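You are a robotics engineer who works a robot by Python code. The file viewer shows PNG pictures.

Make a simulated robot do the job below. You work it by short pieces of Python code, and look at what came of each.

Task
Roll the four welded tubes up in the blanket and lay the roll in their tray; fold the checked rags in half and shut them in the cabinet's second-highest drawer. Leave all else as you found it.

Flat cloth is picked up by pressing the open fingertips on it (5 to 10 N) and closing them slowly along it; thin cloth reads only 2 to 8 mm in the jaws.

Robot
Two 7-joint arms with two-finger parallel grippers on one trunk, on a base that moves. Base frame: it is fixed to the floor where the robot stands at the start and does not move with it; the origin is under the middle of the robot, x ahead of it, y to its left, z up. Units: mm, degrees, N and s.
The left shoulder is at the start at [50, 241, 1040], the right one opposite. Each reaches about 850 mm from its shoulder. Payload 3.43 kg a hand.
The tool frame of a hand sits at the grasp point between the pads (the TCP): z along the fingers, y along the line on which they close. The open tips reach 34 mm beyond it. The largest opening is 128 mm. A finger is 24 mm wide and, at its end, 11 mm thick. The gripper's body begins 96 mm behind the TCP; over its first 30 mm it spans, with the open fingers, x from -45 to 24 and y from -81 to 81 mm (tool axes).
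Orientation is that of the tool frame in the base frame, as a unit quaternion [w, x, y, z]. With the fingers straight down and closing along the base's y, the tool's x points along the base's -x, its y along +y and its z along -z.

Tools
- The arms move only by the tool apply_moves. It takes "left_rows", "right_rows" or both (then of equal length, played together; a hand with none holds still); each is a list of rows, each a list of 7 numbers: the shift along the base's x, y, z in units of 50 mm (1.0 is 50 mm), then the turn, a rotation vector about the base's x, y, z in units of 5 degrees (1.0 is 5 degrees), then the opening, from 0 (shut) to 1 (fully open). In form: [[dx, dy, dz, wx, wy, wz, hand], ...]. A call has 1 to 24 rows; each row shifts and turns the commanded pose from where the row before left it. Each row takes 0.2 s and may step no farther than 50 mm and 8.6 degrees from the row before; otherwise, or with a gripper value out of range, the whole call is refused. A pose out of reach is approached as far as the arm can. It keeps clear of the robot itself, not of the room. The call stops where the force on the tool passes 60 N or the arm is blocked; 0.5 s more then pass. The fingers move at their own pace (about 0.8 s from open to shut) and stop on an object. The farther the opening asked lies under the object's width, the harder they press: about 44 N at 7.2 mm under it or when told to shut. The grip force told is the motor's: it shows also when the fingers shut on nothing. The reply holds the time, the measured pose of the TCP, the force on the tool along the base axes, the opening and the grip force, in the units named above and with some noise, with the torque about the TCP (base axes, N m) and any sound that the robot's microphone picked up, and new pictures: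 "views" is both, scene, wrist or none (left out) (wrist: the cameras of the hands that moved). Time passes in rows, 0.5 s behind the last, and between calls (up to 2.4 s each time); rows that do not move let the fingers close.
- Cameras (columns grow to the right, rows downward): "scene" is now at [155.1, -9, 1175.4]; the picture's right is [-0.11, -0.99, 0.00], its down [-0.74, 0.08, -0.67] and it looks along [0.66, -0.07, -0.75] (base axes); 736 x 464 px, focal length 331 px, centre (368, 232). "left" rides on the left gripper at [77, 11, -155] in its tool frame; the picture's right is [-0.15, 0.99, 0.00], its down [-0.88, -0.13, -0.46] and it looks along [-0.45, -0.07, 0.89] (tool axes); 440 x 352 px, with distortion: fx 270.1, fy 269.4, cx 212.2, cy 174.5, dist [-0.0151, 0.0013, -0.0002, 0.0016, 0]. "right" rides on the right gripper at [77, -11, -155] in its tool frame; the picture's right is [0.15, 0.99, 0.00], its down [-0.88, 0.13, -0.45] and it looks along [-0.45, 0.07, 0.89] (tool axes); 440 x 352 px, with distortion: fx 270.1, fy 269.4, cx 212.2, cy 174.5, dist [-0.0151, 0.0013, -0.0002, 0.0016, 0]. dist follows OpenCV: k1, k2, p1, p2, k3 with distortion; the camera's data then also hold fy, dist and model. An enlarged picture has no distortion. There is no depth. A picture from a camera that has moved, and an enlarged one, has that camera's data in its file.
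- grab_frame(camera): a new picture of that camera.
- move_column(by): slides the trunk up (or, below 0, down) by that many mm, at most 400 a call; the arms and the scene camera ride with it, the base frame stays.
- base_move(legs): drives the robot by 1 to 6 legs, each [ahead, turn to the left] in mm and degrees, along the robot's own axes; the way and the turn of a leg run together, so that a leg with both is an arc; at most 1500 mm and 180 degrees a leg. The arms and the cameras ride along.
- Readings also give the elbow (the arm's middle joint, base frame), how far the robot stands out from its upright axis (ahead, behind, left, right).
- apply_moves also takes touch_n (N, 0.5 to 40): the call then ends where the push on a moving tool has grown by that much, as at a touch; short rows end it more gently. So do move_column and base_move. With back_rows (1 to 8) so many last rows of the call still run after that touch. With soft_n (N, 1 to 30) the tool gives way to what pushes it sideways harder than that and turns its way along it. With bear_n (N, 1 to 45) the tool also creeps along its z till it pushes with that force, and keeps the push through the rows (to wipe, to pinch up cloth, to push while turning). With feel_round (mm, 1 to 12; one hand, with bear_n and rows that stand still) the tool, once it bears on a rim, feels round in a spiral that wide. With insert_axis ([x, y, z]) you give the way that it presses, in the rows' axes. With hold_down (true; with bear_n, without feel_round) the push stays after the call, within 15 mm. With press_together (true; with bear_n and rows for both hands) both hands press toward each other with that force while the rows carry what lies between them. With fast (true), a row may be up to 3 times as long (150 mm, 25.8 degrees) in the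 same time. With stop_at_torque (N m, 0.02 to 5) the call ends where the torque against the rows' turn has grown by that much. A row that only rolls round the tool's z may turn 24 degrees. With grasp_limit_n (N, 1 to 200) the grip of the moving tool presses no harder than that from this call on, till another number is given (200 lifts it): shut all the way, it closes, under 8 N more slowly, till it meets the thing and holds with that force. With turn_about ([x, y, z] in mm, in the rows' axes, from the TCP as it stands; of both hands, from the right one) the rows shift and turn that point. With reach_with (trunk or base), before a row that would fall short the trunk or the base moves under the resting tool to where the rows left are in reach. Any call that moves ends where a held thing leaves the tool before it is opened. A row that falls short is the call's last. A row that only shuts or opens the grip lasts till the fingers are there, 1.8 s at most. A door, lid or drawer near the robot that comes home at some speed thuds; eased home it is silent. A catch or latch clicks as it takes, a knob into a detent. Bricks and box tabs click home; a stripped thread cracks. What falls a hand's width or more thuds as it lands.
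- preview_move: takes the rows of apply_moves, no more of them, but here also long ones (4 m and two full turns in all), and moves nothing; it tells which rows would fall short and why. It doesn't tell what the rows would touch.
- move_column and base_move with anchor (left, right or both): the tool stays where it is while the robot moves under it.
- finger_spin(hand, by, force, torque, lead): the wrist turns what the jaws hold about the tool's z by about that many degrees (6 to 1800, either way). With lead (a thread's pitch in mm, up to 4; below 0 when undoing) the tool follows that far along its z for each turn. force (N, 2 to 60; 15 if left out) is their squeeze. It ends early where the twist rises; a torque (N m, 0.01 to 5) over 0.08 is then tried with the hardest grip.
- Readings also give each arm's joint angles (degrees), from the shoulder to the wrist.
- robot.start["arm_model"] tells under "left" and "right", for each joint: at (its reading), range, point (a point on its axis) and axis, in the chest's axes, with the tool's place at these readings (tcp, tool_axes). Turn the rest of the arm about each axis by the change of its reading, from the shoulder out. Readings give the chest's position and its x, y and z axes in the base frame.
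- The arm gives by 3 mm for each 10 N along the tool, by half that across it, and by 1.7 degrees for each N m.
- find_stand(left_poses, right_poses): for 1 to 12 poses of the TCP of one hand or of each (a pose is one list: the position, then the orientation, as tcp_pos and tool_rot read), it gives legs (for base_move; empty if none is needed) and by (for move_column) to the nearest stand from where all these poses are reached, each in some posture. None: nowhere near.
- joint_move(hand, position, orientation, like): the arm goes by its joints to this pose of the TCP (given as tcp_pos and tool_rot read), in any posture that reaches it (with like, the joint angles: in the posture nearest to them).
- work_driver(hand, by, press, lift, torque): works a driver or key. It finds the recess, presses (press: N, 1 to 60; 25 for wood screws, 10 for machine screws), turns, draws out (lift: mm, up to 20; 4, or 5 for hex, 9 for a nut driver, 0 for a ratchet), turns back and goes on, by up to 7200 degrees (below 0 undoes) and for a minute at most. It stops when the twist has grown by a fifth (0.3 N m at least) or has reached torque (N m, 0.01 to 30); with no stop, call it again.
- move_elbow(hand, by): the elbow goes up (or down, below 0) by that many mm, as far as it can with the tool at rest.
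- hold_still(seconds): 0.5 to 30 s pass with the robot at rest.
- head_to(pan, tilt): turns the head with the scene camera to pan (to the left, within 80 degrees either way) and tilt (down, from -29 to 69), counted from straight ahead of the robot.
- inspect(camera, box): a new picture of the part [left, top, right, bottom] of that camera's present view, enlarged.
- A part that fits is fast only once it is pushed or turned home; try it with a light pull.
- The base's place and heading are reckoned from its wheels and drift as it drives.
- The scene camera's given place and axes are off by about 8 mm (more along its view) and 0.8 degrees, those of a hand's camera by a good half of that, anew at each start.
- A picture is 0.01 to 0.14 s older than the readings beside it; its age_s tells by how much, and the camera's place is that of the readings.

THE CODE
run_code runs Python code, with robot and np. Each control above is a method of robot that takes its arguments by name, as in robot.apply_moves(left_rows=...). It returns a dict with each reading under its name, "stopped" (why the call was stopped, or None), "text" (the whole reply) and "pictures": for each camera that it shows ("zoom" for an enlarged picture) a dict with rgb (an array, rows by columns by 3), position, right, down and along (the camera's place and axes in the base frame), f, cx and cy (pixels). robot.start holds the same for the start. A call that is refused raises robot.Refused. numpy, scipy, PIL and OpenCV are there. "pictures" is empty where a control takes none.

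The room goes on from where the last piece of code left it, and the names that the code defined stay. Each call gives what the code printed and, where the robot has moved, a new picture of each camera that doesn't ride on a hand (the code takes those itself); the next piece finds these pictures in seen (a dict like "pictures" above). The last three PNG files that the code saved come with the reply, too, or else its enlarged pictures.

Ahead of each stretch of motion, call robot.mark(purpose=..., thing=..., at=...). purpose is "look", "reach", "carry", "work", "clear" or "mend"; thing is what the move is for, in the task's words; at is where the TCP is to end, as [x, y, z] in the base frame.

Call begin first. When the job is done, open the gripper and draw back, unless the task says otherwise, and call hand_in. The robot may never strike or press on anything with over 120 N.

Request:
begin()

```text
The code runs in /workdir/runs/start0.
time: 0.0
left_tcp_pos: [474.8, 163.1, 916.1]
left_tool_rot: [-0.001, 0.0, 1.0, -0.001]
left_force: [0.0, 0.0, 0.0]
left_moment: [0.0, 0.0, 0.0]
left_opening: 128.0
left_grasp_force: 0.1
left_joint angles: [115.5, 34.7, -104.9, 93.6, -69.1, 89.1, -124.0]
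left_elbow: [292.0, 402.0, 1150.0]
right_tcp_pos: [488.4, -331.8, 966.4]
right_tool_rot: [0.001, -0.001, 1.0, 0.0]
right_force: [0.0, 0.0, 0.0]
right_moment: [0.0, 0.0, 0.0]
right_opening: 128.0
right_grasp_force: 0.0
right_joint angles: [123.3, 51.4, -109.2, 85.2, -70.5, 99.0, -148.2]
right_elbow: [228.0, -472.0, 1149.0]
trunk travel left (down, up): [-211.0, 190.0]
robot x, y, heading: [0.8, 0.7, 0.3]
stands out: [540.0, 280.0, 470.0, 540.0]
chest position: [-0.0, 0.0, 1039.9]
chest axes: [[1.0, 0.0, 0.0], [0.0, 1.0, 0.0], [0.0, 0.0, 1.0]]
head pan, tilt: [-6.0, 48.2]
at 0 s; pictures: scene
```

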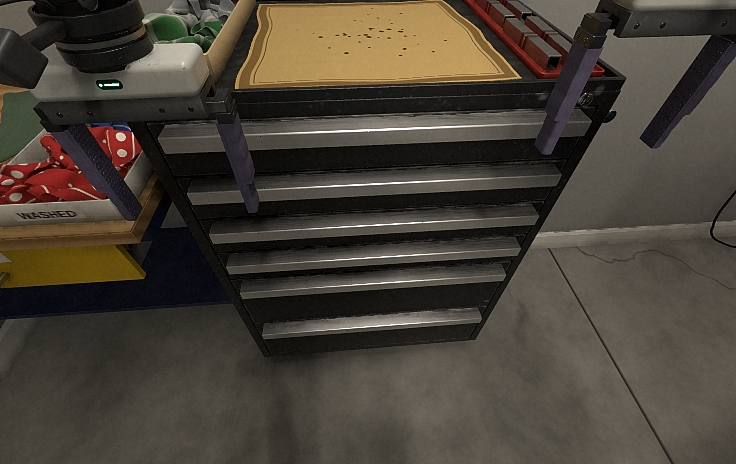

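```python
print(robot.start.keys())
for k,v in robot.start.items():
    if k not in('pictures','text'): print(k,v)
from PIL import Image
def save(p,name):
    Image.fromarray(np.asarray(p['rgb']).astype(np.uint8)).save(name)
print({k:v for k,v in robot.start['pictures']['scene'].items() if k!='rgb'})
robot.mark(purpose="look",thing="cabinet top",at=[474.8,163.1,916.1])
r=robot.head_to(pan=0,tilt=22)
print(r['text'])
save(r['pictures']['scene'],'a.png')
```

```text
dict_keys(['stopped', 'text', 'time', 'left_tcp_pos', 'left_tool_rot', 'left_force', 'left_moment', 'left_opening', 'left_grasp_force', 'left_joint angles', 'left_elbow', 'right_tcp_pos', 'right_tool_rot', 'right_force', 'right_moment', 'right_opening', 'right_grasp_force', 'right_joint angles', 'right_elbow', 'trunk travel left (down, up)', 'robot x, y, heading', 'stands out', 'chest position', 'chest axes', 'head pan, tilt', 'pictures', 'arm_model'])
stopped None
time 0.0
left_tcp_pos [474.8, 163.1, 916.1]
left_tool_rot [-0.001, 0.0, 1.0, -0.001]
left_force [0.0, 0.0, 0.0]
left_moment [0.0, 0.0, 0.0]
left_opening 128.0
left_grasp_force 0.1
left_joint angles [115.5, 34.7, -104.9, 93.6, -69.1, 89.1, -124.0]
left_elbow [292.0, 402.0, 1150.0]
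right_tcp_pos [488.4, -331.8, 966.4]
right_tool_rot [0.001, -0.001, 1.0, 0.0]
right_force [0.0, 0.0, 0.0]
right_moment [0.0, 0.0, 0.0]
right_opening 128.0
right_grasp_force 0.0
right_joint angles [123.3, 51.4, -109.2, 85.2, -70.5, 99.0, -148.2]
right_elbow [228.0, -472.0, 1149.0]
trunk travel left (down, up) [-211.0, 190.0]
robot x, y, heading [0.8, 0.7, 0.3]
stands out [540.0, 280.0, 470.0, 540.0]
chest position [-0.0, 0.0, 1039.9]
chest axes [[1.0, 0.0, 0.0], [0.0, 1.0, 0.0], [0.0, 0.0, 1.0]]
head pan, tilt [-6.0, 48.2]
arm_model {'left': {'at': [115.55, 34.71, -104.86, 93.63, -69.11, 89.06, -123.97], 'range': [[-66.0, 170.0], [-23.0, 147.0], [-147.0, 147.0], [2.0, 144.0], [-164.0, 164.0], [-115.0, 115.0], [-172.0, 172.0]], 'point': [[50.0, 176.8, 0.0], [50.0, 241.2, 0.0], [119.0, 294.1, 33.0], [292.1, 401.8, 110.0], [361.3, 332.5, 115.5], [475.3, 163.4, 112.1], [475.2, 163.4, 57.1]], 'axis': [[0.0, -1.0, 0.0], [-0.4313, 0.0, 0.9022], [-0.7417, -0.5694, -0.3545], [0.285, 0.2109, -0.935], [-0.559, 0.829, 0.0166], [0.8291, 0.5591, -0.0025], [0.0023, 0.0012, 1.0]], 'slides': [False, False, False, False, False, False, False], 'tcp': [474.8, 163.1, -123.9], 'tool_axes': [[-1.0, -0.0005, 0.0023], [-0.0005, 1.0, -0.0012], [-0.0023, -0.0012, -1.0]]}, 'right': {'at': [123.27, 51.43, -109.23, 85.23, -70.49, 99.01, -148.19], 'range': [[-66.0, 170.0], [-23.0, 147.0], [-147.0, 147.0], [2.0, 144.0], [-164.0, 164.0], [-115.0, 115.0], [-172.0, 172.0]], 'point': [[50.0, -176.7, 0.0], [50.0, -241.1, 0.0], [98.5, -313.9, 31.8], [227.6, -471.7, 108.6], [317.1, -438.2, 130.3], [488.2, -331.8, 162.5], [488.2, -331.8, 107.5]], 'axis': [[0.0, -1.0, 0.0], [0.5485, 0.0, -0.8361], [0.5213, -0.7818, 0.342], [-0.3026, 0.2054, 0.9307], [0.8385, 0.5216, 0.1575], [-0.5282, 0.8491, -0.0003], [0.0009,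 0.0002, -1.0]], 'slides': [False, False, False, False, False, False, False], 'tcp': [488.4, -331.8, -73.5], 'tool_axes': [[-1.0, -0.0013, -0.0009], [-0.0013, 1.0, 0.0002], [0.0009, 0.0002, -1.0]]}}
{'position': array([ 155.1,   -9. , 1175.4]), 'right': array([-0.1052, -0.9944,  0.    ]), 'down': array([-0.7413,  0.0784, -0.6666]), 'along': array([ 0.6629, -0.0701, -0.7454]), 'f': 331.4, 'cx': 368.0, 'cy': 232.0, 'age_s': 0.049}
time: 1.3
left_tcp_pos: [474.8, 163.1, 916.1]
left_tool_rot: [-0.001, 0.0, 1.0, -0.001]
left_force: [0.0, 0.0, 0.0]
left_moment: [-0.01, -0.01, 0.0]
left_opening: 128.0
left_grasp_force: 0.0
left_joint angles: [115.5, 34.7, -104.9, 93.6, -69.1, 89.1, -124.0]
left_elbow: [292.0, 402.0, 1150.0]
right_tcp_pos: [488.4, -331.8, 966.4]
right_tool_rot: [0.001, -0.001, 1.0, 0.0]
right_force: [0.0, 0.0, 0.0]
right_moment: [0.0, 0.0, 0.0]
right_opening: 128.0
right_grasp_force: 0.1
right_joint angles: [123.3, 51.4, -109.2, 85.2, -70.5, 99.0, -148.2]
right_elbow: [228.0, -472.0, 1149.0]
trunk travel left (down, up): [-211.0, 190.0]
robot x, y, heading: [0.8, 0.7, 0.3]
stands out: [540.0, 280.0, 470.0, 540.0]
chest position: [-0.0, 0.0, 1039.9]
chest axes: [[1.0, 0.0, 0.0], [0.0, 1.0, 0.0], [0.0, 0.0, 1.0]]
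head pan, tilt: [0.1, 21.9]
at 1 s; pictures: scene, a.png
```

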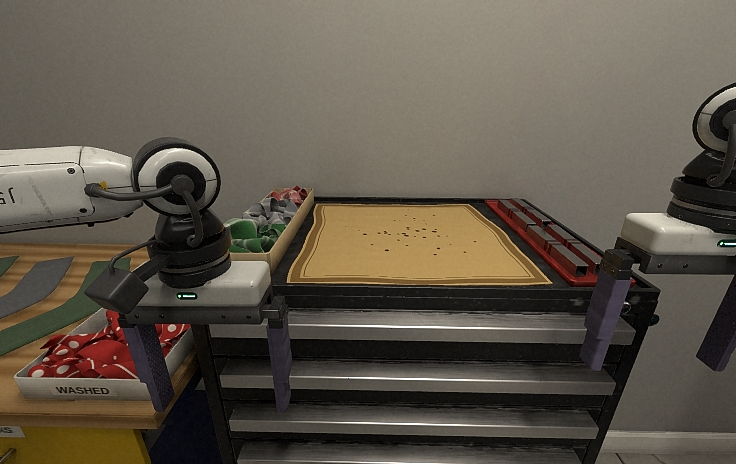

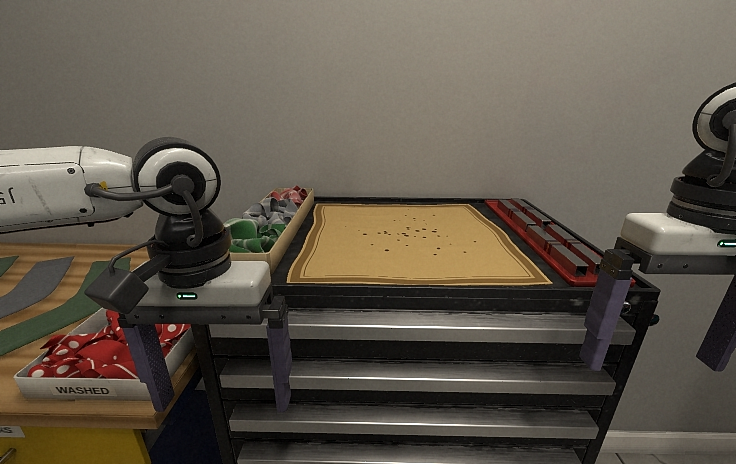

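```python
S0=seen['scene']
z=robot.inspect(camera='scene',box=[460,180,640,300]); save(z['pictures']['zoom'],'a.png')
z=robot.inspect(camera='scene',box=[200,170,380,290]); save(z['pictures']['zoom'],'b.png')
r=robot.head_to(pan=50,tilt=30)
save(r['pictures']['scene'],'c.png')
```

```text
at 3 s; pictures: scene, a.png, b.png, c.png
```

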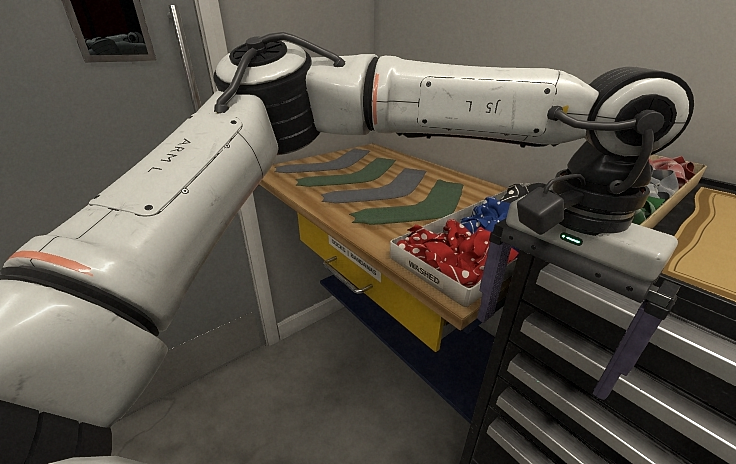

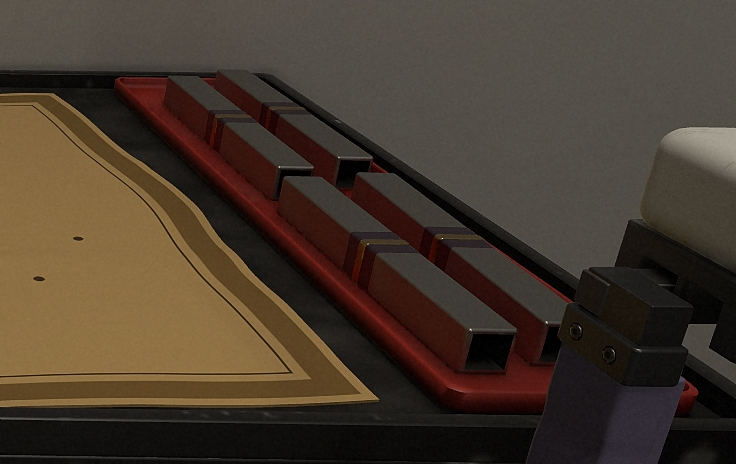

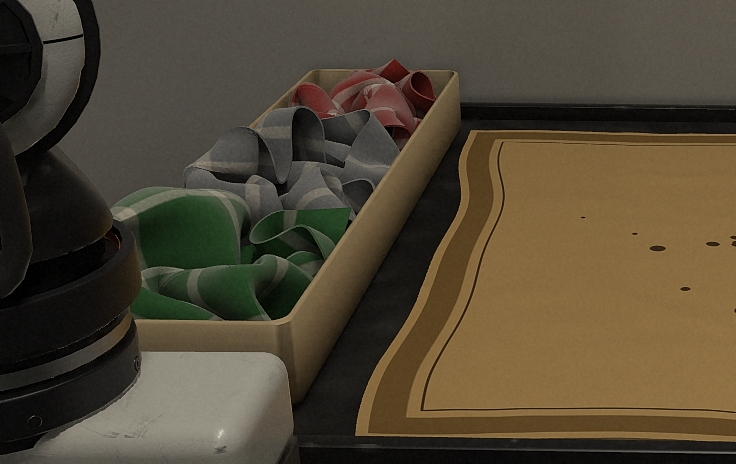

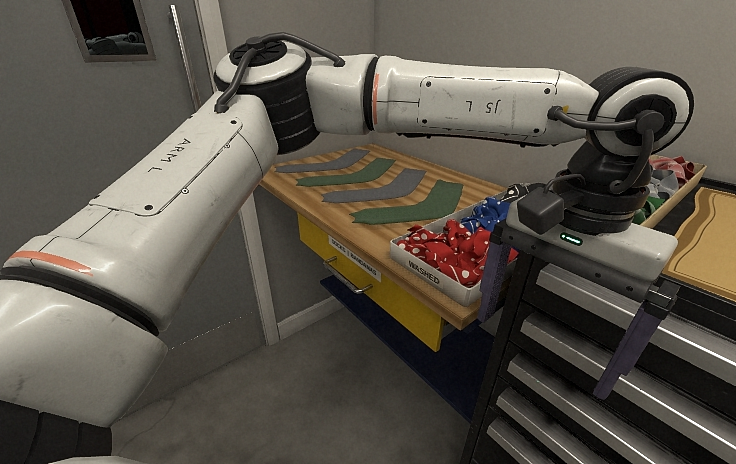

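```python
SL=seen['scene']
z=robot.inspect(camera='scene',box=[260,130,560,330]); save(z['pictures']['zoom'],'a.png')
r=robot.head_to(pan=-55,tilt=30)
save(r['pictures']['scene'],'c.png')
```

```text
at 5 s; pictures: scene, a.png, c.png
```

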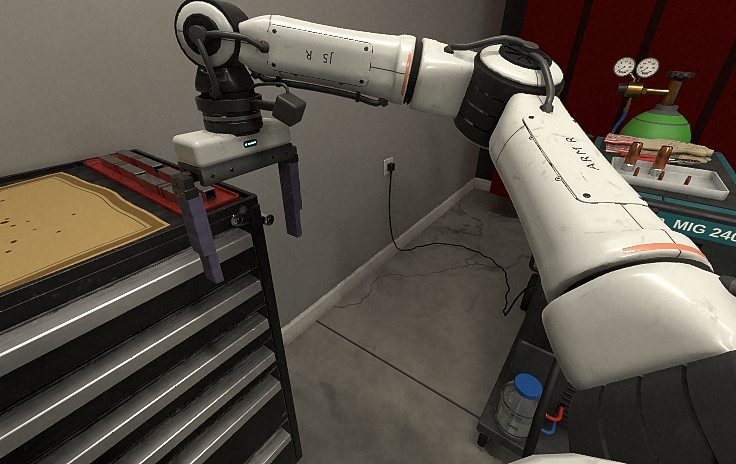

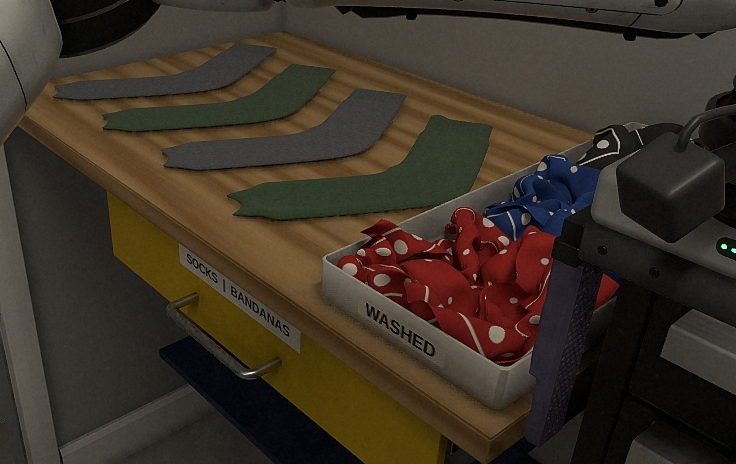

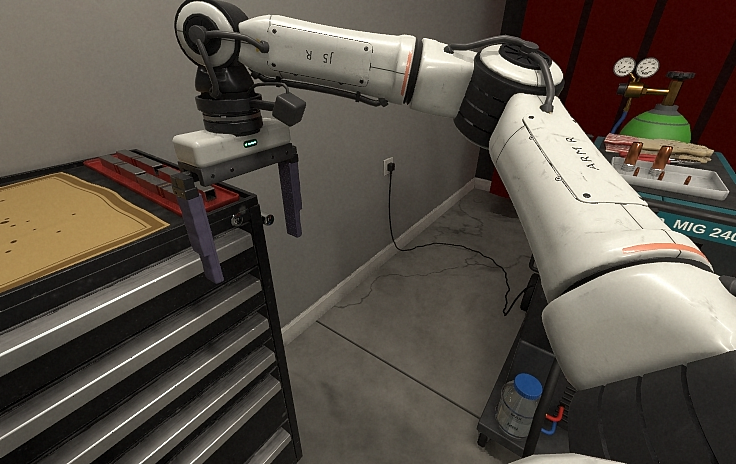

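```python
SR=seen['scene']
z=robot.inspect(camera='scene',box=[580,110,736,220]); save(z['pictures']['zoom'],'a.png')
z=robot.inspect(camera='scene',box=[190,180,310,260]); save(z['pictures']['zoom'],'b.png')
z=robot.inspect(camera='scene',box=[60,130,240,250]); save(z['pictures']['zoom'],'c.png')
```

```text
at 5 s; pictures: a.png, b.png, c.png
```

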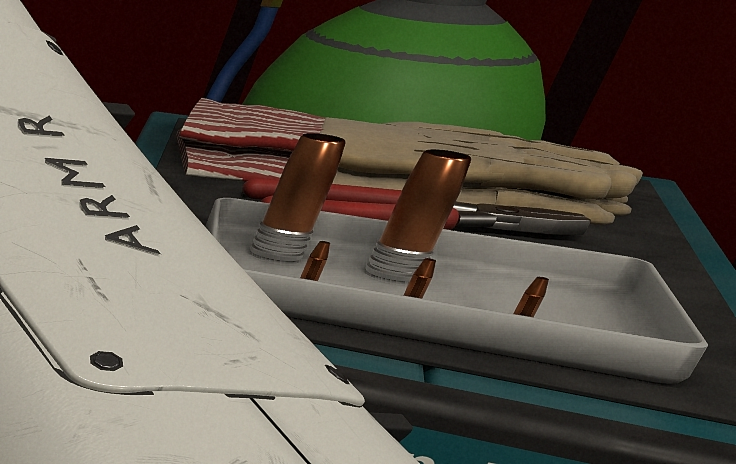

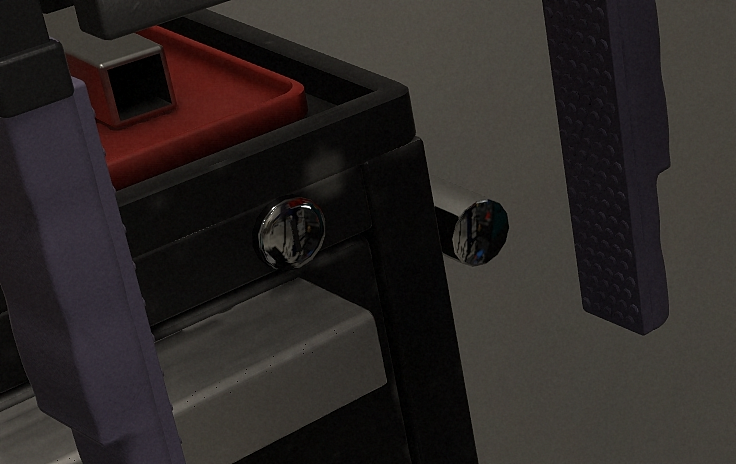

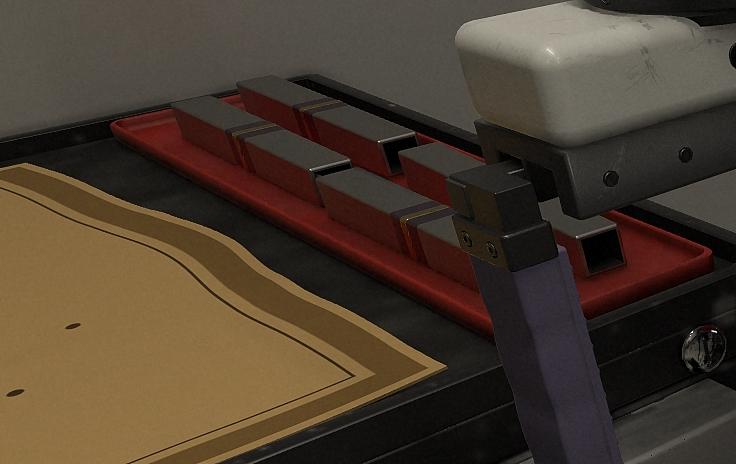

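```python
import cv2
from scipy.spatial.transform import Rotation as Rot
def ray(p,u,v):
    if 'dist' in p and p.get('dist') is not None:
        K=np.array([[p['f'],0,p['cx']],[0,p.get('fy',p['f']),p['cy']],[0,0,1]])
        x,y=cv2.undistortPoints(np.array([[[u,v]]],float),K,np.array(p['dist'],float))[0,0]
    else:
        x=(u-p['cx'])/p['f']; y=(v-p['cy'])/p['f']
    d=np.array(p['along'])+x*np.array(p['right'])+y*np.array(p['down'])
    return np.array(p['position'],float),d/np.linalg.norm(d)
def atz(p,u,v,z):
    o,d=ray(p,u,v); return o+d*(z-o[2])/d[2]
def atx(p,u,v,x):
    o,d=ray(p,u,v); return o+d*(x-o[0])/d[0]
def tri(*obs):
    A=np.zeros((3,3));b=np.zeros(3);L=[]
    for p,u,v in obs:
        o,d=ray(p,u,v);M=np.eye(3)-np.outer(d,d);A+=M;b+=M@o;L.append((o,M))
    X=np.linalg.solve(A,b)
    return X,[round(float(np.linalg.norm(M@(X-o))),1) for o,M in L]
def proj(p,X):
    d=np.array(X,float)-p['position']
    a=d@p['along']
    return np.array([p['cx']+p['f']*(d@p['right'])/a,p['cy']+p.get('fy',p['f'])*(d@p['down'])/a])
np.set_printoptions(precision=1,suppress=True)
def info(r):
    for k in ['stopped','left_tcp_pos','left_tool_rot','left_force','left_opening','left_grasp_force','right_tcp_pos','right_tool_rot','right_force','right_opening','right_grasp_force','robot x, y, heading','chest position']:
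        print(k,r.get(k),end='; ')
    print()
    for l in r['text'].split('\n'):
        if not any(l.startswith(s) for s in ('time','left_','right_','trunk tr','robot x','stands','chest','head pan')): print(l)
robot.mark(purpose="look",thing="cabinet top",at=[474.8,163.1,1106.1])
r=robot.move_column(by=190); info(r)
r=robot.head_to(pan=0,tilt=35)
S1=r['pictures']['scene']
print({k:v for k,v in S1.items() if k!='rgb'})
print({k:v for k,v in S0.items() if k!='rgb'})
```

```text
stopped None; left_tcp_pos [474.9, 163.0, 1105.5]; left_tool_rot [-0.002, 0.0, 1.0, 0.0]; left_force [-1.5, 0.0, -0.5]; left_opening 128.0; left_grasp_force 0.1; right_tcp_pos [488.5, -332.2, 1155.5]; right_tool_rot [0.0, -0.001, 1.0, 0.0]; right_force [-0.3, 0.5, 1.4]; right_opening 128.0; right_grasp_force 0.1; robot x, y, heading [0.8, 0.7, 0.3]; chest position [0.2, 0.0, 1229.5]; 
{'position': array([ 166.7,   -0.1, 1386.3]), 'right': array([-0., -1.,  0.]), 'down': array([-0.6,  0. , -0.8]), 'along': array([ 0.8, -0. , -0.6]), 'f': 331.4, 'cx': 368.0, 'cy': 232.0, 'age_s': 0.043}
{'position': array([ 172.5,    0.1, 1219.3]), 'right': array([ 0., -1.,  0.]), 'down': array([-0.4, -0. , -0.9]), 'along': array([ 0.9,  0. , -0.4]), 'f': 331.4, 'cx': 368.0, 'cy': 232.0, 'age_s': 0.043}
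at 10 s; pictures: scene
```

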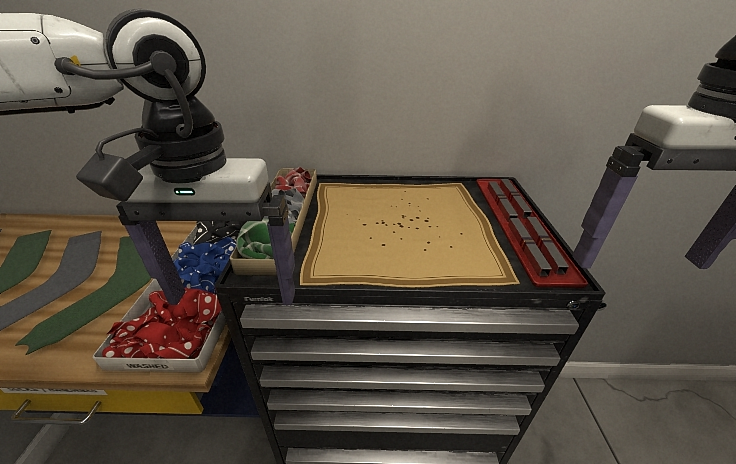

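```python
def zoom(box,name=None,cam='scene'):
    p=robot.inspect(camera=cam,box=list(box))['pictures']['zoom']
    if name: save(p,name)
    return p
def grab(cam,name=None,scale=2):
    p=robot.grab_frame(camera=cam)['pictures'][cam]
    if name:
        im=Image.fromarray(np.asarray(p['rgb']).astype(np.uint8)); im.resize((im.width*scale,im.height*scale),Image.LANCZOS).save(name)
    return p
Z1=zoom([440,160,630,310],'a.png')
WL=grab('left','b.png'); WR=grab('right','c.png')
print({k:v for k,v in Z1.items() if k!='rgb'},Z1['rgb'].shape)
print({k:v for k,v in WL.items() if k!='rgb'})
# stereo
for n,a,b in [('blanket near left',(288,282),(301,284)),('near right',(552,284),(519,283)),('far left',(315,204),(319,184)),('far right',(470,204),(461,183)),('spot',(386,250),(384,245)),('cab FR corner',(659,290),(605,292)),('cab BR',(524,199),(513,177))]:
    print(n,tri((S0,*a),(S1,*b)))
```

```text
{'position': array([ 166.7,   -0.1, 1386.3]), 'right': array([-0., -1.,  0.]), 'down': array([-0.6,  0. , -0.8]), 'along': array([ 0.8, -0. , -0.6]), 'f': 1025.2, 'cx': -148.6, 'cy': 222.7, 'age_s': 0.043} (464, 736, 3)
{'position': array([ 398.1,  174.3, 1261.4]), 'right': array([ 0.1,  1. , -0. ]), 'down': array([ 0.9, -0.1,  0.5]), 'along': array([ 0.4, -0.1, -0.9]), 'f': 270.1, 'cx': 212.2, 'cy': 174.5, 'fy': 269.4, 'dist': array([-0.,  0., -0.,  0.,  0.]), 'model': 'radial', 'age_s': 0.02}
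blanket near left (array([608.4, 121.5, 962.4]), [0.2, 0.2])
near right (array([ 620.7, -284.5,  952.3]), [1.0, 1.0])
far left (array([1013.5,  139.4,  960.8]), [1.7, 1.7])
far right (array([1025.4, -270. ,  957.5]), [2.5, 2.5])
spot (array([731.3, -33.8, 958.4]), [1.0, 1.0])
cab FR corner (array([ 588.6, -422.5,  961.2]), [0.2, 0.2])
cab BR (array([1052.3, -426.3,  963.5]), [1.5, 1.5])
at 10 s; pictures: a.png, b.png, c.png
```

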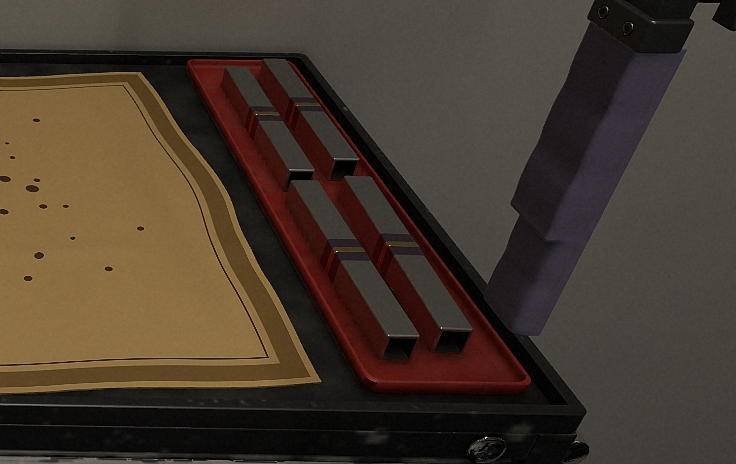

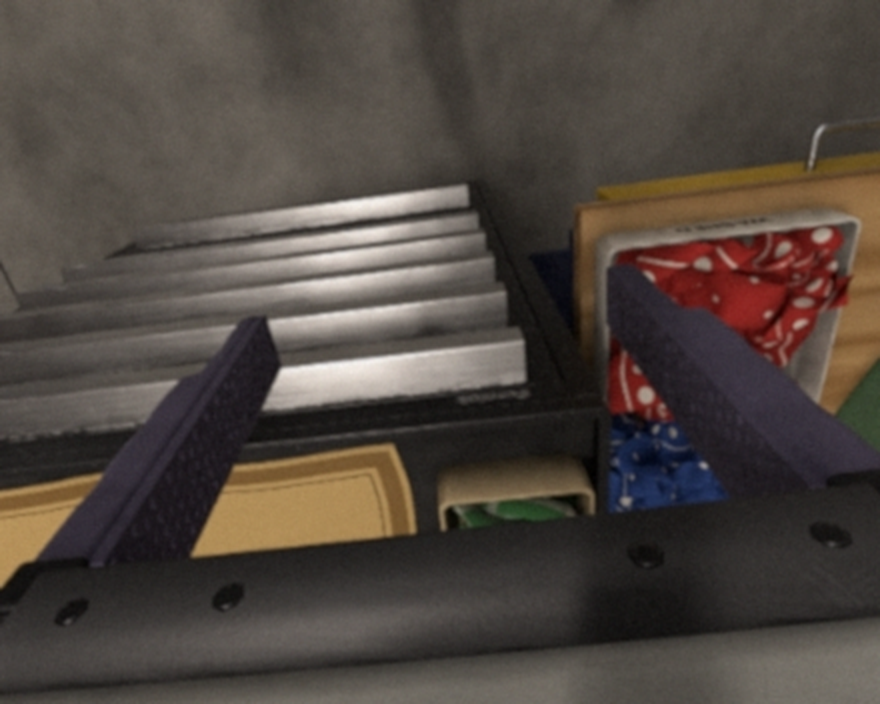

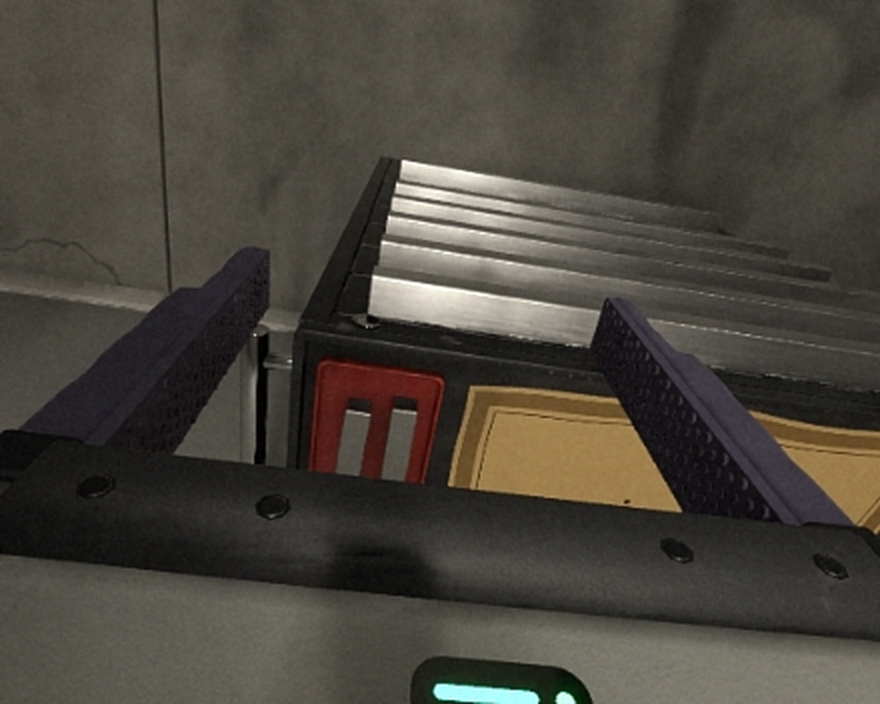

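```python
np.set_printoptions(precision=3,suppress=True)
def projN(p,X):
    d=X-np.array(p['position'])
    a=d@np.array(p['along']); x=(d@np.array(p['right']))/a; y=(d@np.array(p['down']))/a
    if p.get('dist') is not None:
        k1,k2,p1,p2,k3=p['dist']; r2=x*x+y*y; s=1+k1*r2+k2*r2*r2
        x,y=x*s+2*p1*x*y+p2*(r2+2*x*x),y*s+p1*(r2+2*y*y)+2*p2*x*y
    u=p['cx']+p['f']*x; v=p['cy']+p.get('fy',p['f'])*y
    u=np.where(a>0,u,-1e4)
    return u,v
def topview(ps,z,xr=(560,1080),yr=(-460,290),s=1.5,name=None,grid=50,gain=1.3):
    if isinstance(ps,dict): ps=[ps]
    H=int((xr[1]-xr[0])*s);W=int((yr[1]-yr[0])*s)
    xs=xr[1]-np.arange(H)/s; ys=yr[1]-np.arange(W)/s
    X=np.stack([np.repeat(xs[:,None],W,1),np.repeat(ys[None],H,0),np.full((H,W),float(z))],-1)
    out=np.zeros((H,W,3),np.uint8)
    for p in ps:
        u,v=projN(p,X); img=np.asarray(p['rgb']).astype(np.uint8)
        m=(u>=0)&(u<img.shape[1]-1)&(v>=0)&(v<img.shape[0]-1)
        w=cv2.remap(img,u.astype(np.float32),v.astype(np.float32),cv2.INTER_CUBIC)
        out[m]=w[m]
    out=np.clip(out*gain,0,255).astype(np.uint8)
    if grid:
        o2=out.copy()
        for x in range(int(np.ceil(xr[0]/grid))*grid,int(xr[1]),grid):
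            r=int(round((xr[1]-x)*s)); cv2.line(o2,(0,r),(W,r),(0,255,255),1)
        for y in range(int(np.ceil(yr[0]/grid))*grid,int(yr[1]),grid):
            c=int(round((yr[1]-y)*s)); cv2.line(o2,(c,0),(c,H),(0,255,255),1)
        out=cv2.addWeighted(out,0.75,o2,0.25,0)
        for x in range(int(np.ceil(xr[0]/grid))*grid,int(xr[1]),grid):
            cv2.putText(out,str(x),(2,int((xr[1]-x)*s)-2),0,0.4,(255,255,0),1)
        for y in range(int(np.ceil(yr[0]/grid))*grid,int(yr[1]),grid):
            cv2.putText(out,str(y),(int((yr[1]-y)*s)+2,12),0,0.4,(255,255,0),1)
    if name: Image.fromarray(out).save(name)
    return out
Z2=zoom([220,160,440,310]); Z3=zoom([330,160,550,310])
topview([S1,Z2,Z3,Z1],954,name='a.png')
ZD=zoom([220,280,400,400],'b.png')
r=robot.head_to(pan=0,tilt=69)
SD=r['pictures']['scene']
```

```text
at 11 s; pictures: scene, a.png, b.png
```

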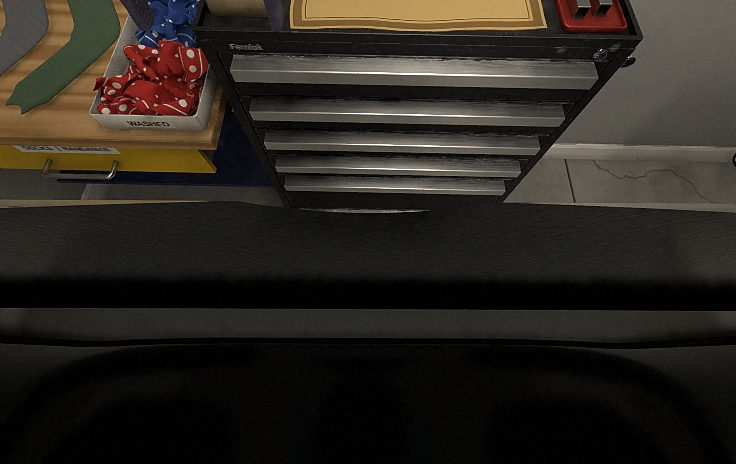

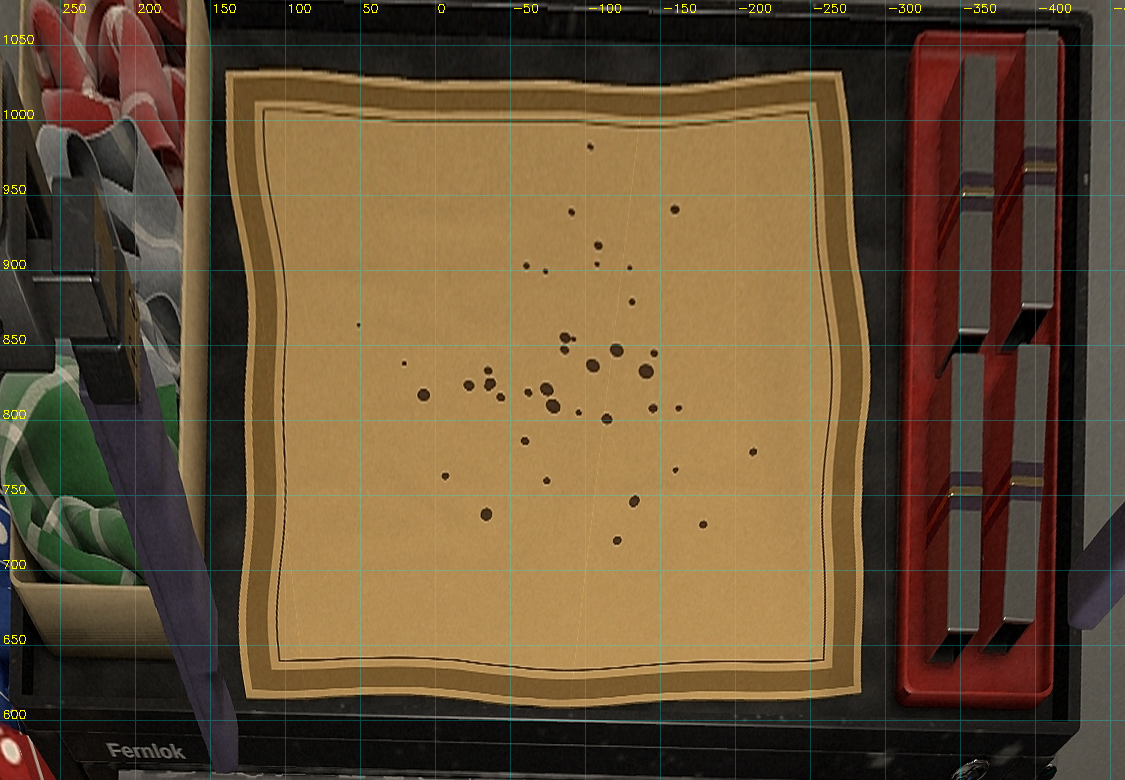

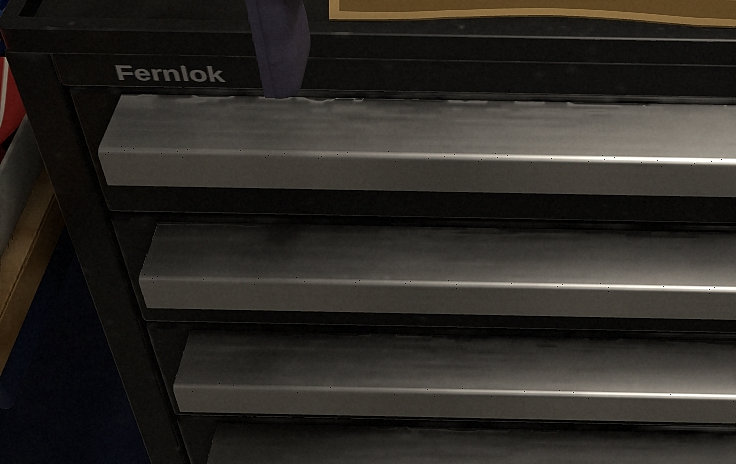

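```python
AM=robot.start['arm_model']
def fk(side,q,full=False):
    m=AM[side]; R=np.eye(3); t=np.zeros(3); pts=[]; axs=[]
    for i in range(7):
        p=R@np.array(m['point'][i])+t; a=R@np.array(m['axis'][i]); a/=np.linalg.norm(a)
        pts.append(p); axs.append(a)
        Ri=Rot.from_rotvec(a*np.radians(q[i]-m['at'][i])).as_matrix()
        R=Ri@R; t=Ri@(t-p)+p
    P=R@np.array(m['tcp'])+t; T=R@np.array(m['tool_axes']).T
    if full: return P,T,np.array(pts),np.array(axs)
    return P,T
def ik(side,P,T,q0=None,it=150):
    m=AM[side]; lo,hi=np.array(m['range']).T
    q=np.array(m['at'] if q0 is None else q0,float)
    for k in range(it):
        p,t,pts,axs=fk(side,q,True)
        e=np.r_[(P-p)/300,Rot.from_matrix(T@t.T).as_rotvec()]
        if np.linalg.norm(e)<1e-3: break
        J=np.vstack([np.cross(axs,p-pts).T/300,axs.T])
        W=np.ones(7)
        for _ in range(2):
            dq=W*(J.T@np.linalg.solve((J*W)@J.T+1e-3*np.eye(6),e))
            W=np.where(((q<=lo+2.01)&(dq<0))|((q>=hi-2.01)&(dq>0)),0,W)
        dq=np.degrees(dq); dq*=min(1,15/np.abs(dq).max())
        q=np.clip(q+dq,lo+2,hi-2)
    return q,np.linalg.norm(P-p),np.degrees(np.linalg.norm(e[3:]))
DOWN=np.array([[-1,0,0],[0,1,0],[0,0,-1]],float).T
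def Rz(a): return Rot.from_euler('z',a,degrees=True).as_matrix()
def Ry(a): return Rot.from_euler('y',a,degrees=True).as_matrix()
def Rx(a): return Rot.from_euler('x',a,degrees=True).as_matrix()
# max reach with vertical tool
for dz in (-270,-200):
  for y in (241,100,0,-100):
    for tilt in (0,20,40):
        best=None
        for x in range(450,900,10):
            q,ep,er=ik('left',np.array([x,y,dz]),Ry(-tilt)@DOWN)
            if ep<2: best=x
            else: break
        print(dz,y,tilt,best,end=' | ')
    print()
# tubes: top corners in Z1
for zt in (972,977,982):
    print(zt)
    for n,pts in dict(NL=[(386,335),(418,334),(290,181),(316,180)],NR=[(441,329),(472,328),(345,177),(370,176)],FL=[(289,171),(314,170),(225,68),(249,67)],FR=[(333,159),(358,158),(263,60),(287,59)]).items():
        print(n,np.array([atz(Z1,u,v,zt)[:2] for u,v in pts]).round(1).tolist())
print(tri((Z1,386,335),(WR,418/2,409/2)),tri((Z1,472,328),(WR,344/2,410/2)))
print(tri((Z1,320,381),(WR,469/2,385/2)),tri((Z2,*proj(Z2,[615,125,954])),(WL,393/2,444/2)))
```

```text
-270 241 0 660 | -270 241 20 740 | -270 241 40 800 | 
-270 100 0 640 | -270 100 20 720 | -270 100 40 790 | 
-270 0 0 610 | -270 0 20 690 | -270 0 40 750 | 
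-270 -100 0 540 | -270 -100 20 620 | -270 -100 40 690 | 
-200 241 0 660 | -200 241 20 740 | -200 241 40 810 | 
-200 100 0 640 | -200 100 20 720 | -200 100 40 790 | 
-200 0 0 610 | -200 0 20 690 | -200 0 40 760 | 
-200 -100 0 540 | -200 -100 20 630 | -200 -100 40 700 | 
972
NL [[640.2, -326.8], [641.1, -346.8], [814.6, -329.6], [816.0, -349.6]]
NR [[645.8, -363.0], [646.7, -382.6], [820.2, -373.1], [821.6, -392.5]]
FL [[828.7, -333.8], [830.2, -353.4], [1003.5, -337.5], [1005.5, -359.8]]
FR [[846.2, -374.1], [847.7, -394.1], [1019.7, -377.1], [1021.8, -399.8]]
977
NL [[634.5, -322.9], [635.4, -342.6], [806.8, -325.6], [808.2, -345.4]]
NR [[640.0, -358.7], [640.9, -378.0], [812.3, -368.6], [813.7, -387.8]]
FL [[820.7, -329.8], [822.1, -349.1], [993.4, -333.4], [995.4, -355.4]]
FR [[838.0, -369.6], [839.5, -389.3], [1009.5, -372.6], [1011.5, -395.0]]
982
NL [[628.8, -319.0], [629.7, -338.4], [799.0, -321.7], [800.3, -341.2]]
NR [[634.2, -354.3], [635.1, -373.3], [804.4, -364.1], [805.8, -383.0]]
FL [[812.8, -325.8], [814.1, -344.8], [983.3, -329.4], [985.2, -351.1]]
FR [[829.8, -365.0], [831.2, -384.5], [999.2, -368.0], [1001.2, -390.1]]
(array([ 625.116, -316.267,  985.412]), [0.2, 0.2]) (array([ 631.701, -369.167,  986.554]), [1.4, 1.4])
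(array([ 614.125, -279.461,  959.686]), [0.9, 0.9]) (array([613.777, 121.719, 961.052]), [4.7, 4.7])
at 11 s; pictures: none, as the robot has not moved
```

```python
print('h1 front top L',tri((ZD,98,152),(WL,520/2,328/2)))
print('h1 rear top L',tri((ZD,121,95),(WL,527/2,383/2)))
print('h2 front top L',tri((ZD,139,277),(WL,503/2,285/2)))
print('h2 rear top L',tri((ZD,157,224),(WL,507/2,318/2)))
print('h3 front top L',tri((ZD,174,386),(WL,494/2,253/2)))
ST=robot.start['pictures']['scene']
print('cab foot L',atz(ST,266,356,0),'R',atz(ST,476,339,0))
print('wall',atz(ST,560,247,0),atz(ST,730,238,0))
print('welder wheel',atz(SR,483,447,0), 'shelf',atz(SR,478,425,90),atz(SR,530,300,90))
for z in (800,900,1000): print('welder top',atz(SR,612,137,z),atz(SR,736,215,z))
print('table corner',tri((S1,208,383),(S0,160,421)))
print('bin near corners',tri((S1,231,258),(WL,591/2,500/2)))
print('bin far R',tri((S1,316,170),(S0,313,189)))
```

```text
h1 front top L (array([551.856, 216.854, 937.312]), [4.2, 4.2])
h1 rear top L (array([598.211, 221.193, 927.133]), [6.7, 6.7])
h2 front top L (array([556.835, 218.441, 840.659]), [5.4, 5.4])
h2 rear top L (array([587.122, 218.678, 841.295]), [4.6, 4.6])
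h3 front top L (array([562.434, 222.345, 735.963]), [5.2, 5.2])
cab foot L [648.864 304.453   0.   ] R [ 631.402 -460.318    0.   ]
wall [1016.523 -982.979    0.   ] [  984.61  -1801.111     0.   ]
welder wheel [ 157.675 -810.562    0.   ] shelf [ 191.891 -815.263   90.   ] [  190.079 -1571.045    90.   ]
welder top [   90.209 -2089.108   800.   ] [ -225.551 -1296.761   800.   ]
welder top [   99.318 -1593.402   900.   ] [-138.477 -996.697  900.   ]
welder top [  108.427 -1097.697  1000.   ] [ -51.402 -696.632 1000.   ]
table corner (array([537.731, 320.502, 758.44 ]), [0.7, 0.7])
bin near corners (array([ 631.601,  241.745, 1012.301]), [6.8, 6.8])
bin far R (array([1025.31 ,  145.152,  998.336]), [0.8, 0.8])
at 11 s; pictures: none, as the robot has not moved
```

```python
def ori(yaw=0,tx=0,ty=0):
    # yaw about z from DOWN; then lean: ty>0 = fingers point ahead (+x), tx>0 = fingers point to +y
    return Rx(tx)@Ry(-ty)@Rz(yaw)@DOWN
def quat(T):
    x,y,z,w=Rot.from_matrix(T).as_quat(); return [w,x,y,z]
def mat(q): return Rot.from_quat([q[1],q[2],q[3],q[0]]).as_matrix()
def reach(side,P,T,base,cz=1230):
    Rb=Rz(base[2]); o=np.array([base[0],base[1],cz])
    best=None
    for j7 in (-120,0,120):
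        q0=np.array(AM[side]['at']);q0[6]=j7
        q,ep,er=ik(side,Rb.T@(np.array(P)-o),Rb.T@T,q0)
        if best is None or ep+er<best[1]+best[2]-0.5: best=(q,ep,er)
    q,ep,er=best
    pts=fk(side,q,True)[2]@Rb.T+o
    return q,ep,er,pts
def segd(a,b,c,d):
    t=np.linspace(0,1,25)[:,None]
    return np.linalg.norm((a+t*(b-a))[:,None]-(c+t*(d-c))[None],axis=2).min()
for base in [(250,-150,0),(250,-220,0),(250,-220,-10)]:
    print(base)
    tests=[('right',[907,-357,985],ori(180,0,15)),('right',[717,20,985],ori(90)),('right',[717,-160,985],ori(90)),('left',[717,20,985],ori(90)),
      ('left',[1005,70,985],ori(180,0,35)),('right',[1005,-210,985],ori(180,0,35)),('left',[850,20,1180],ori(90)),('right',[850,-160,1180],ori(90)),
      ('left',[742,-355,1000],ori(180,0,30)),('right',[915,-355,1000],ori(180,0,12)),('left',[980,200,1010],ori(180,0,30))]
    res=[]
    for s,P,T in tests:
        q,ep,er,pts=reach(s,P,T,base); res.append(pts)
        print(' ',s,P,q.round(0),round(ep,1),round(er,1))
    L,R=res[8],res[9]
    print('  forearm-forearm',segd(L[3],L[5],R[3],R[5]),'L hand - R forearm',segd(L[5],np.array([742,-355,1000]),R[3],R[5]))
```

```text
(250, -150, 0)
  right [907, -357, 985] [ 104.   22. -124.   60.  -72.   60.   34.] 0.0 0.0
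  right [717, 20, 985] [ 86. -21. -84.  46. -98.  92. 158.] 11.2 1.8
  right [717, -160, 985] [ 111.    7. -120.   85.  -64.   66.  157.] 0.0 0.0
  left [717, 20, 985] [ 111.   35. -119.  100.  -75.   71.  -32.] 0.0 0.0
  left [1005, 70, 985] [  98.   18. -125.   49.  -82.   41.   36.] 0.1 0.0
  right [1005, -210, 985] [  94.   -6. -126.   30.  -79.   48.   41.] 0.0 0.0
  left [850, 20, 1180] [ 116.   12. -112.   41.  -61.   99.  -63.] 0.0 0.0
  right [850, -160, 1180] [ 112.  -13. -107.   19.  -62.  102.  122.] 12.2 0.8
  left [742, -355, 1000] [  83.  -21.  -88.   63. -127.   89.   87.] 25.4 2.3
  right [915, -355, 1000] [ 104.   18. -123.   51.  -67.   66.   28.] 0.1 0.0
  left [980, 200, 1010] [ 101.   32. -121.   48.  -73.   48.   15.] 0.0 0.0
  forearm-forearm 129.17773379566637 L hand - R forearm 129.17773379566637
(250, -220, 0)
  right [907, -357, 985] [ 104.   12. -124.   57.  -70.   61.   40.] 0.1 0.0
  right [717, 20, 985] [  97.  -20. -100.   61.  -89.   75. -170.] 47.8 21.5
  right [717, -160, 985] [ 110.   -6. -119.   73.  -60.   68.  157.] 0.0 0.0
  left [717, 20, 985] [ 112.   45. -120.  102.  -78.   73.  -40.] 0.1 0.0
  left [1005, 70, 985] [  98.   25. -124.   48.  -78.   40.   25.] 0.0 0.0
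  right [1005, -210, 985] [  85.  -21. -122.    4.  -77.   53.   32.] 18.5 0.7
  left [850, 20, 1180] [ 117.   20. -113.   44.  -63.   99.  -69.] 0.2 0.0
  right [850, -160, 1180] [ 111.  -21. -115.    4.  -53.  104.  121.] 44.4 5.4
  left [742, -355, 1000] [ 113.  -17. -118.   79.  -92.   63.   98.] 0.1 0.0
  right [915, -355, 1000] [ 103.    9. -123.   47.  -66.   67.   33.] 0.0 0.0
  left [980, 200, 1010] [  98.   34. -118.   38.  -67.   51.    0.] 0.0 0.0
  forearm-forearm 129.89368330098668 L hand - R forearm 129.89368330098668
(250, -220, -10)
  right [907, -357, 985] [  97.   -8. -122.   31.  -65.   66.   26.] 0.1 0.0
  right [717, 20, 985] [ 89. -21. -90.  58. -93.  77. 165.] 89.2 13.4
  right [717, -160, 985] [ 107.  -19. -118.   58.  -58.   72.  148.] 0.0 0.0
  left [717, 20, 985] [ 116.   63. -123.  112.  -83.   76.  -35.] 0.0 0.0
  left [1005, 70, 985] [  97.   47. -114.   66.  -98.   45.   37.] 0.0 0.0
  right [1005, -210, 985] [  82.  -21.  -81.   21. -126.   53.   39.] 45.8 4.7
  left [850, 20, 1180] [ 124.   39. -116.   63.  -66.   99.  -60.] 0.1 0.0
  right [850, -160, 1180] [108. -21. -83.  25. -83.  96. 131.] 56.4 9.3
  left [742, -355, 1000] [ 110.   -4. -116.   89. -100.   70.  106.] 0.0 0.0
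  right [915, -355, 1000] [  90.  -20. -122.    4.  -60.   78.   11.] 7.5 0.7
  left [980, 200, 1010] [ 100.   57. -112.   57.  -83.   52.   10.] 0.0 0.0
  forearm-forearm 35.79836931913192 L hand - R forearm 35.79836931913192
at 11 s; pictures: none, as the robot has not moved
```

```python
for base in [(260,-170,0),(260,-190,0)]:
    print(base)
    tests=[('right',[717,-160,985],ori(90,-8)),('left',[717,20,985],ori(90,-28)),
      ('left',[1005,70,985],ori(180,0,35)),('right',[1005,-210,985],ori(180,0,35)),('left',[820,20,1170],ori(90)),('right',[820,-160,1170],ori(90)),
      ('left',[717,-350,985],ori(180,0,28)),('right',[907,-357,985],ori(180,0,8)),('left',[742,-355,1000],ori(180,0,35)),('right',[915,-355,1000],ori(180,0,8)),('left',[980,200,1010],ori(180,0,30))]
    res=[]
    for s,P,T in tests:
        q,ep,er,pts=reach(s,P,T,base); res.append(pts)
        print(' ',s,P,q.round(0),round(ep,1),round(er,1))
    for L,R in ((res[6],res[7]),(res[8],res[9])): print('  forearm-forearm',segd(L[3],L[5],R[3],R[5]))

ST8={'r':r}
def cur(side):
    r=ST8['r']; return np.array(r[side+'_tcp_pos'],float),mat(r[side+'_tool_rot']),r[side+'_opening']
HAND={'left':128.,'right':128.}   # last asked opening, mm
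def mkrows(left=None,right=None,step=45,ang=8.4,ns=None):
    """waypoints: (P or None, T or None, opening mm or None); both lists equally long"""
    W={s:w for s,w in (('left',left),('right',right)) if w is not None}
    n=len(next(iter(W.values())))
    st={s:[*cur(s)[:2],HAND[s]] for s in W}; rows={s:[] for s in W}
    for i in range(n):
        seg={};k=1
        for s in W:
            P,T,o=W[s][i]
            P=st[s][0] if P is None else np.array(P,float); T=st[s][1] if T is None else T; o=st[s][2] if o is None else o
            d=P-st[s][0]; rv=np.degrees(Rot.from_matrix(T@st[s][1].T).as_rotvec())
            stp=step[i] if hasattr(step,'__len__') else step
            k=max(k,int(np.ceil(np.linalg.norm(d)/stp-1e-6)),int(np.ceil(np.linalg.norm(rv)/ang-1e-6)))
            seg[s]=(d,rv,st[s][2],o); st[s]=[P,T,o]
        if ns is not None and ns[i]: k=max(k,ns[i])
        for s in W:
            d,rv,o0,o1=seg[s]
            for j in range(k):
                rows[s].append([*(d/k/50),*(rv/k/5),float(np.clip((o0+(o1-o0)*(j+1)/k)/128,0,1))])
    return {s:[[float(x) for x in r] for r in rows[s]] for s in rows}
def brief(r):
    out=['t=%.1f stop=%s'%(r['time'],r['stopped'])]
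    for s in ('left','right'):
        T=mat(r[s+'_tool_rot'])
        out.append(' %s P=%s z=%s x=%s F=%s open=%s grip=%s q=%s'%(s[0].upper(),r[s+'_tcp_pos'],T[:,2].round(2),T[:,0].round(2),r[s+'_force'],r[s+'_opening'],r[s+'_grasp_force'],[int(a) for a in r[s+'_joint angles']]))
    out.append(' base %s chest z %.0f'%(r['robot x, y, heading'],r['chest position'][2]))
    for l in r['text'].split('\n'):
        if not any(l.startswith(s) for s in ('time','left_','right_','trunk tr','robot x','stands','chest','head pan')): out.append(' >> '+l)
    print('\n'.join(out))
def play(rows,quiet=False,**kw):
    n=len(next(iter(rows.values())))
    for a in range(0,n,24):
        r=robot.apply_moves(**{s+'_rows':rows[s][a:a+24] for s in rows},**kw); ST8['r']=r
        for s in rows: HAND[s]=rows[s][a:a+24][-1][6]*128
        if r['stopped']: break
    if not quiet: brief(r)
    return r
def go(left=None,right=None,step=45,ang=8.4,ns=None,quiet=False,**kw):
    return play(mkrows(left,right,step,ang,ns),quiet,**kw)
def prev(left=None,right=None,step=45,ang=8.4,ns=None):
    rows=mkrows(left,right,step,ang,ns); n=len(next(iter(rows.values())))
    if n>24: rows=mkrows(left,right,150,25); print('(coarse rows; %d fine)'%n)
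    r=robot.preview_move(**{s+'_rows':rows[s] for s in rows}); print(n,'rows:',r['text']); return r
def do(f,**kw):
    r=f(**kw); ST8['r']=r; brief(r); return r
L=[([460,175,1120],ori(90),105),([440,190,1140],ori(179.9,0,15),85)]
R=[([505,-345,1150],ori(-90),105),([520,-360,1150],ori(-179.9,0,8),85)]
prev(L,R)
```

```text
(260, -170, 0)
  right [717, -160, 985] [ 111.   -2. -120.   79.  -65.   74.  161.] 0.0 0.0
  left [717, 20, 985] [ 103.   56. -114.  103.  -62.   58.  -55.] 0.0 0.0
  left [1005, 70, 985] [ 100.   22. -126.   54.  -84.   40.   37.] 0.1 0.0
  right [1005, -210, 985] [  95.   -7. -126.   32.  -81.   48.   46.] 0.0 0.0
  left [820, 20, 1170] [ 121.   23. -113.   63.  -61.   95.  -55.] 0.0 0.0
  right [820, -160, 1170] [ 117.  -10. -116.   34.  -50.   96.  130.] 0.0 0.0
  left [717, -350, 985] [  98.  -21. -105.   72. -106.   78.   97.] 0.1 0.0
  right [907, -357, 985] [ 102.   16. -123.   52.  -66.   69.   30.] 0.1 0.0
  left [742, -355, 1000] [  93.  -21. -100.   71. -119.   83.   96.] 0.1 0.0
  right [915, -355, 1000] [ 103.   14. -123.   47.  -64.   71.   27.] 0.1 0.0
  left [980, 200, 1010] [ 102.   35. -122.   51.  -74.   48.   14.] 0.0 0.0
  forearm-forearm 141.8960045085056
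  forearm-forearm 136.7380241930011
(260, -190, 0)
  right [717, -160, 985] [ 110.   -6. -119.   75.  -63.   75.  160.] 0.0 0.0
  left [717, 20, 985] [ 103.   59. -114.  102.  -61.   60.  -58.] 0.1 0.0
  left [1005, 70, 985] [ 100.   24. -125.   54.  -83.   40.   34.] 0.0 0.0
  right [1005, -210, 985] [  93.  -11. -126.   26.  -79.   49.   43.] 0.3 0.0
  left [820, 20, 1170] [ 121.   26. -113.   63.  -62.   95.  -57.] 0.2 0.0
  right [820, -160, 1170] [ 115.  -15. -117.   26.  -50.   99.  128.] 0.2 0.0
  left [717, -350, 985] [ 109.  -21. -115.   78.  -94.   67.  101.] 0.0 0.0
  right [907, -357, 985] [ 102.   13. -123.   50.  -65.   69.   31.] 0.2 0.0
  left [742, -355, 1000] [ 107.  -21. -113.   76. -103.   70.  103.] 0.1 0.0
  right [915, -355, 1000] [ 102.   12. -123.   46.  -64.   71.   29.] 0.1 0.0
  left [980, 200, 1010] [ 101.   36. -121.   49.  -72.   48.   10.] 0.1 0.0
  forearm-forearm 146.1754424643507
  forearm-forearm 140.6024102849337
22 rows: every row is in reach
at 11 s; pictures: scene
```

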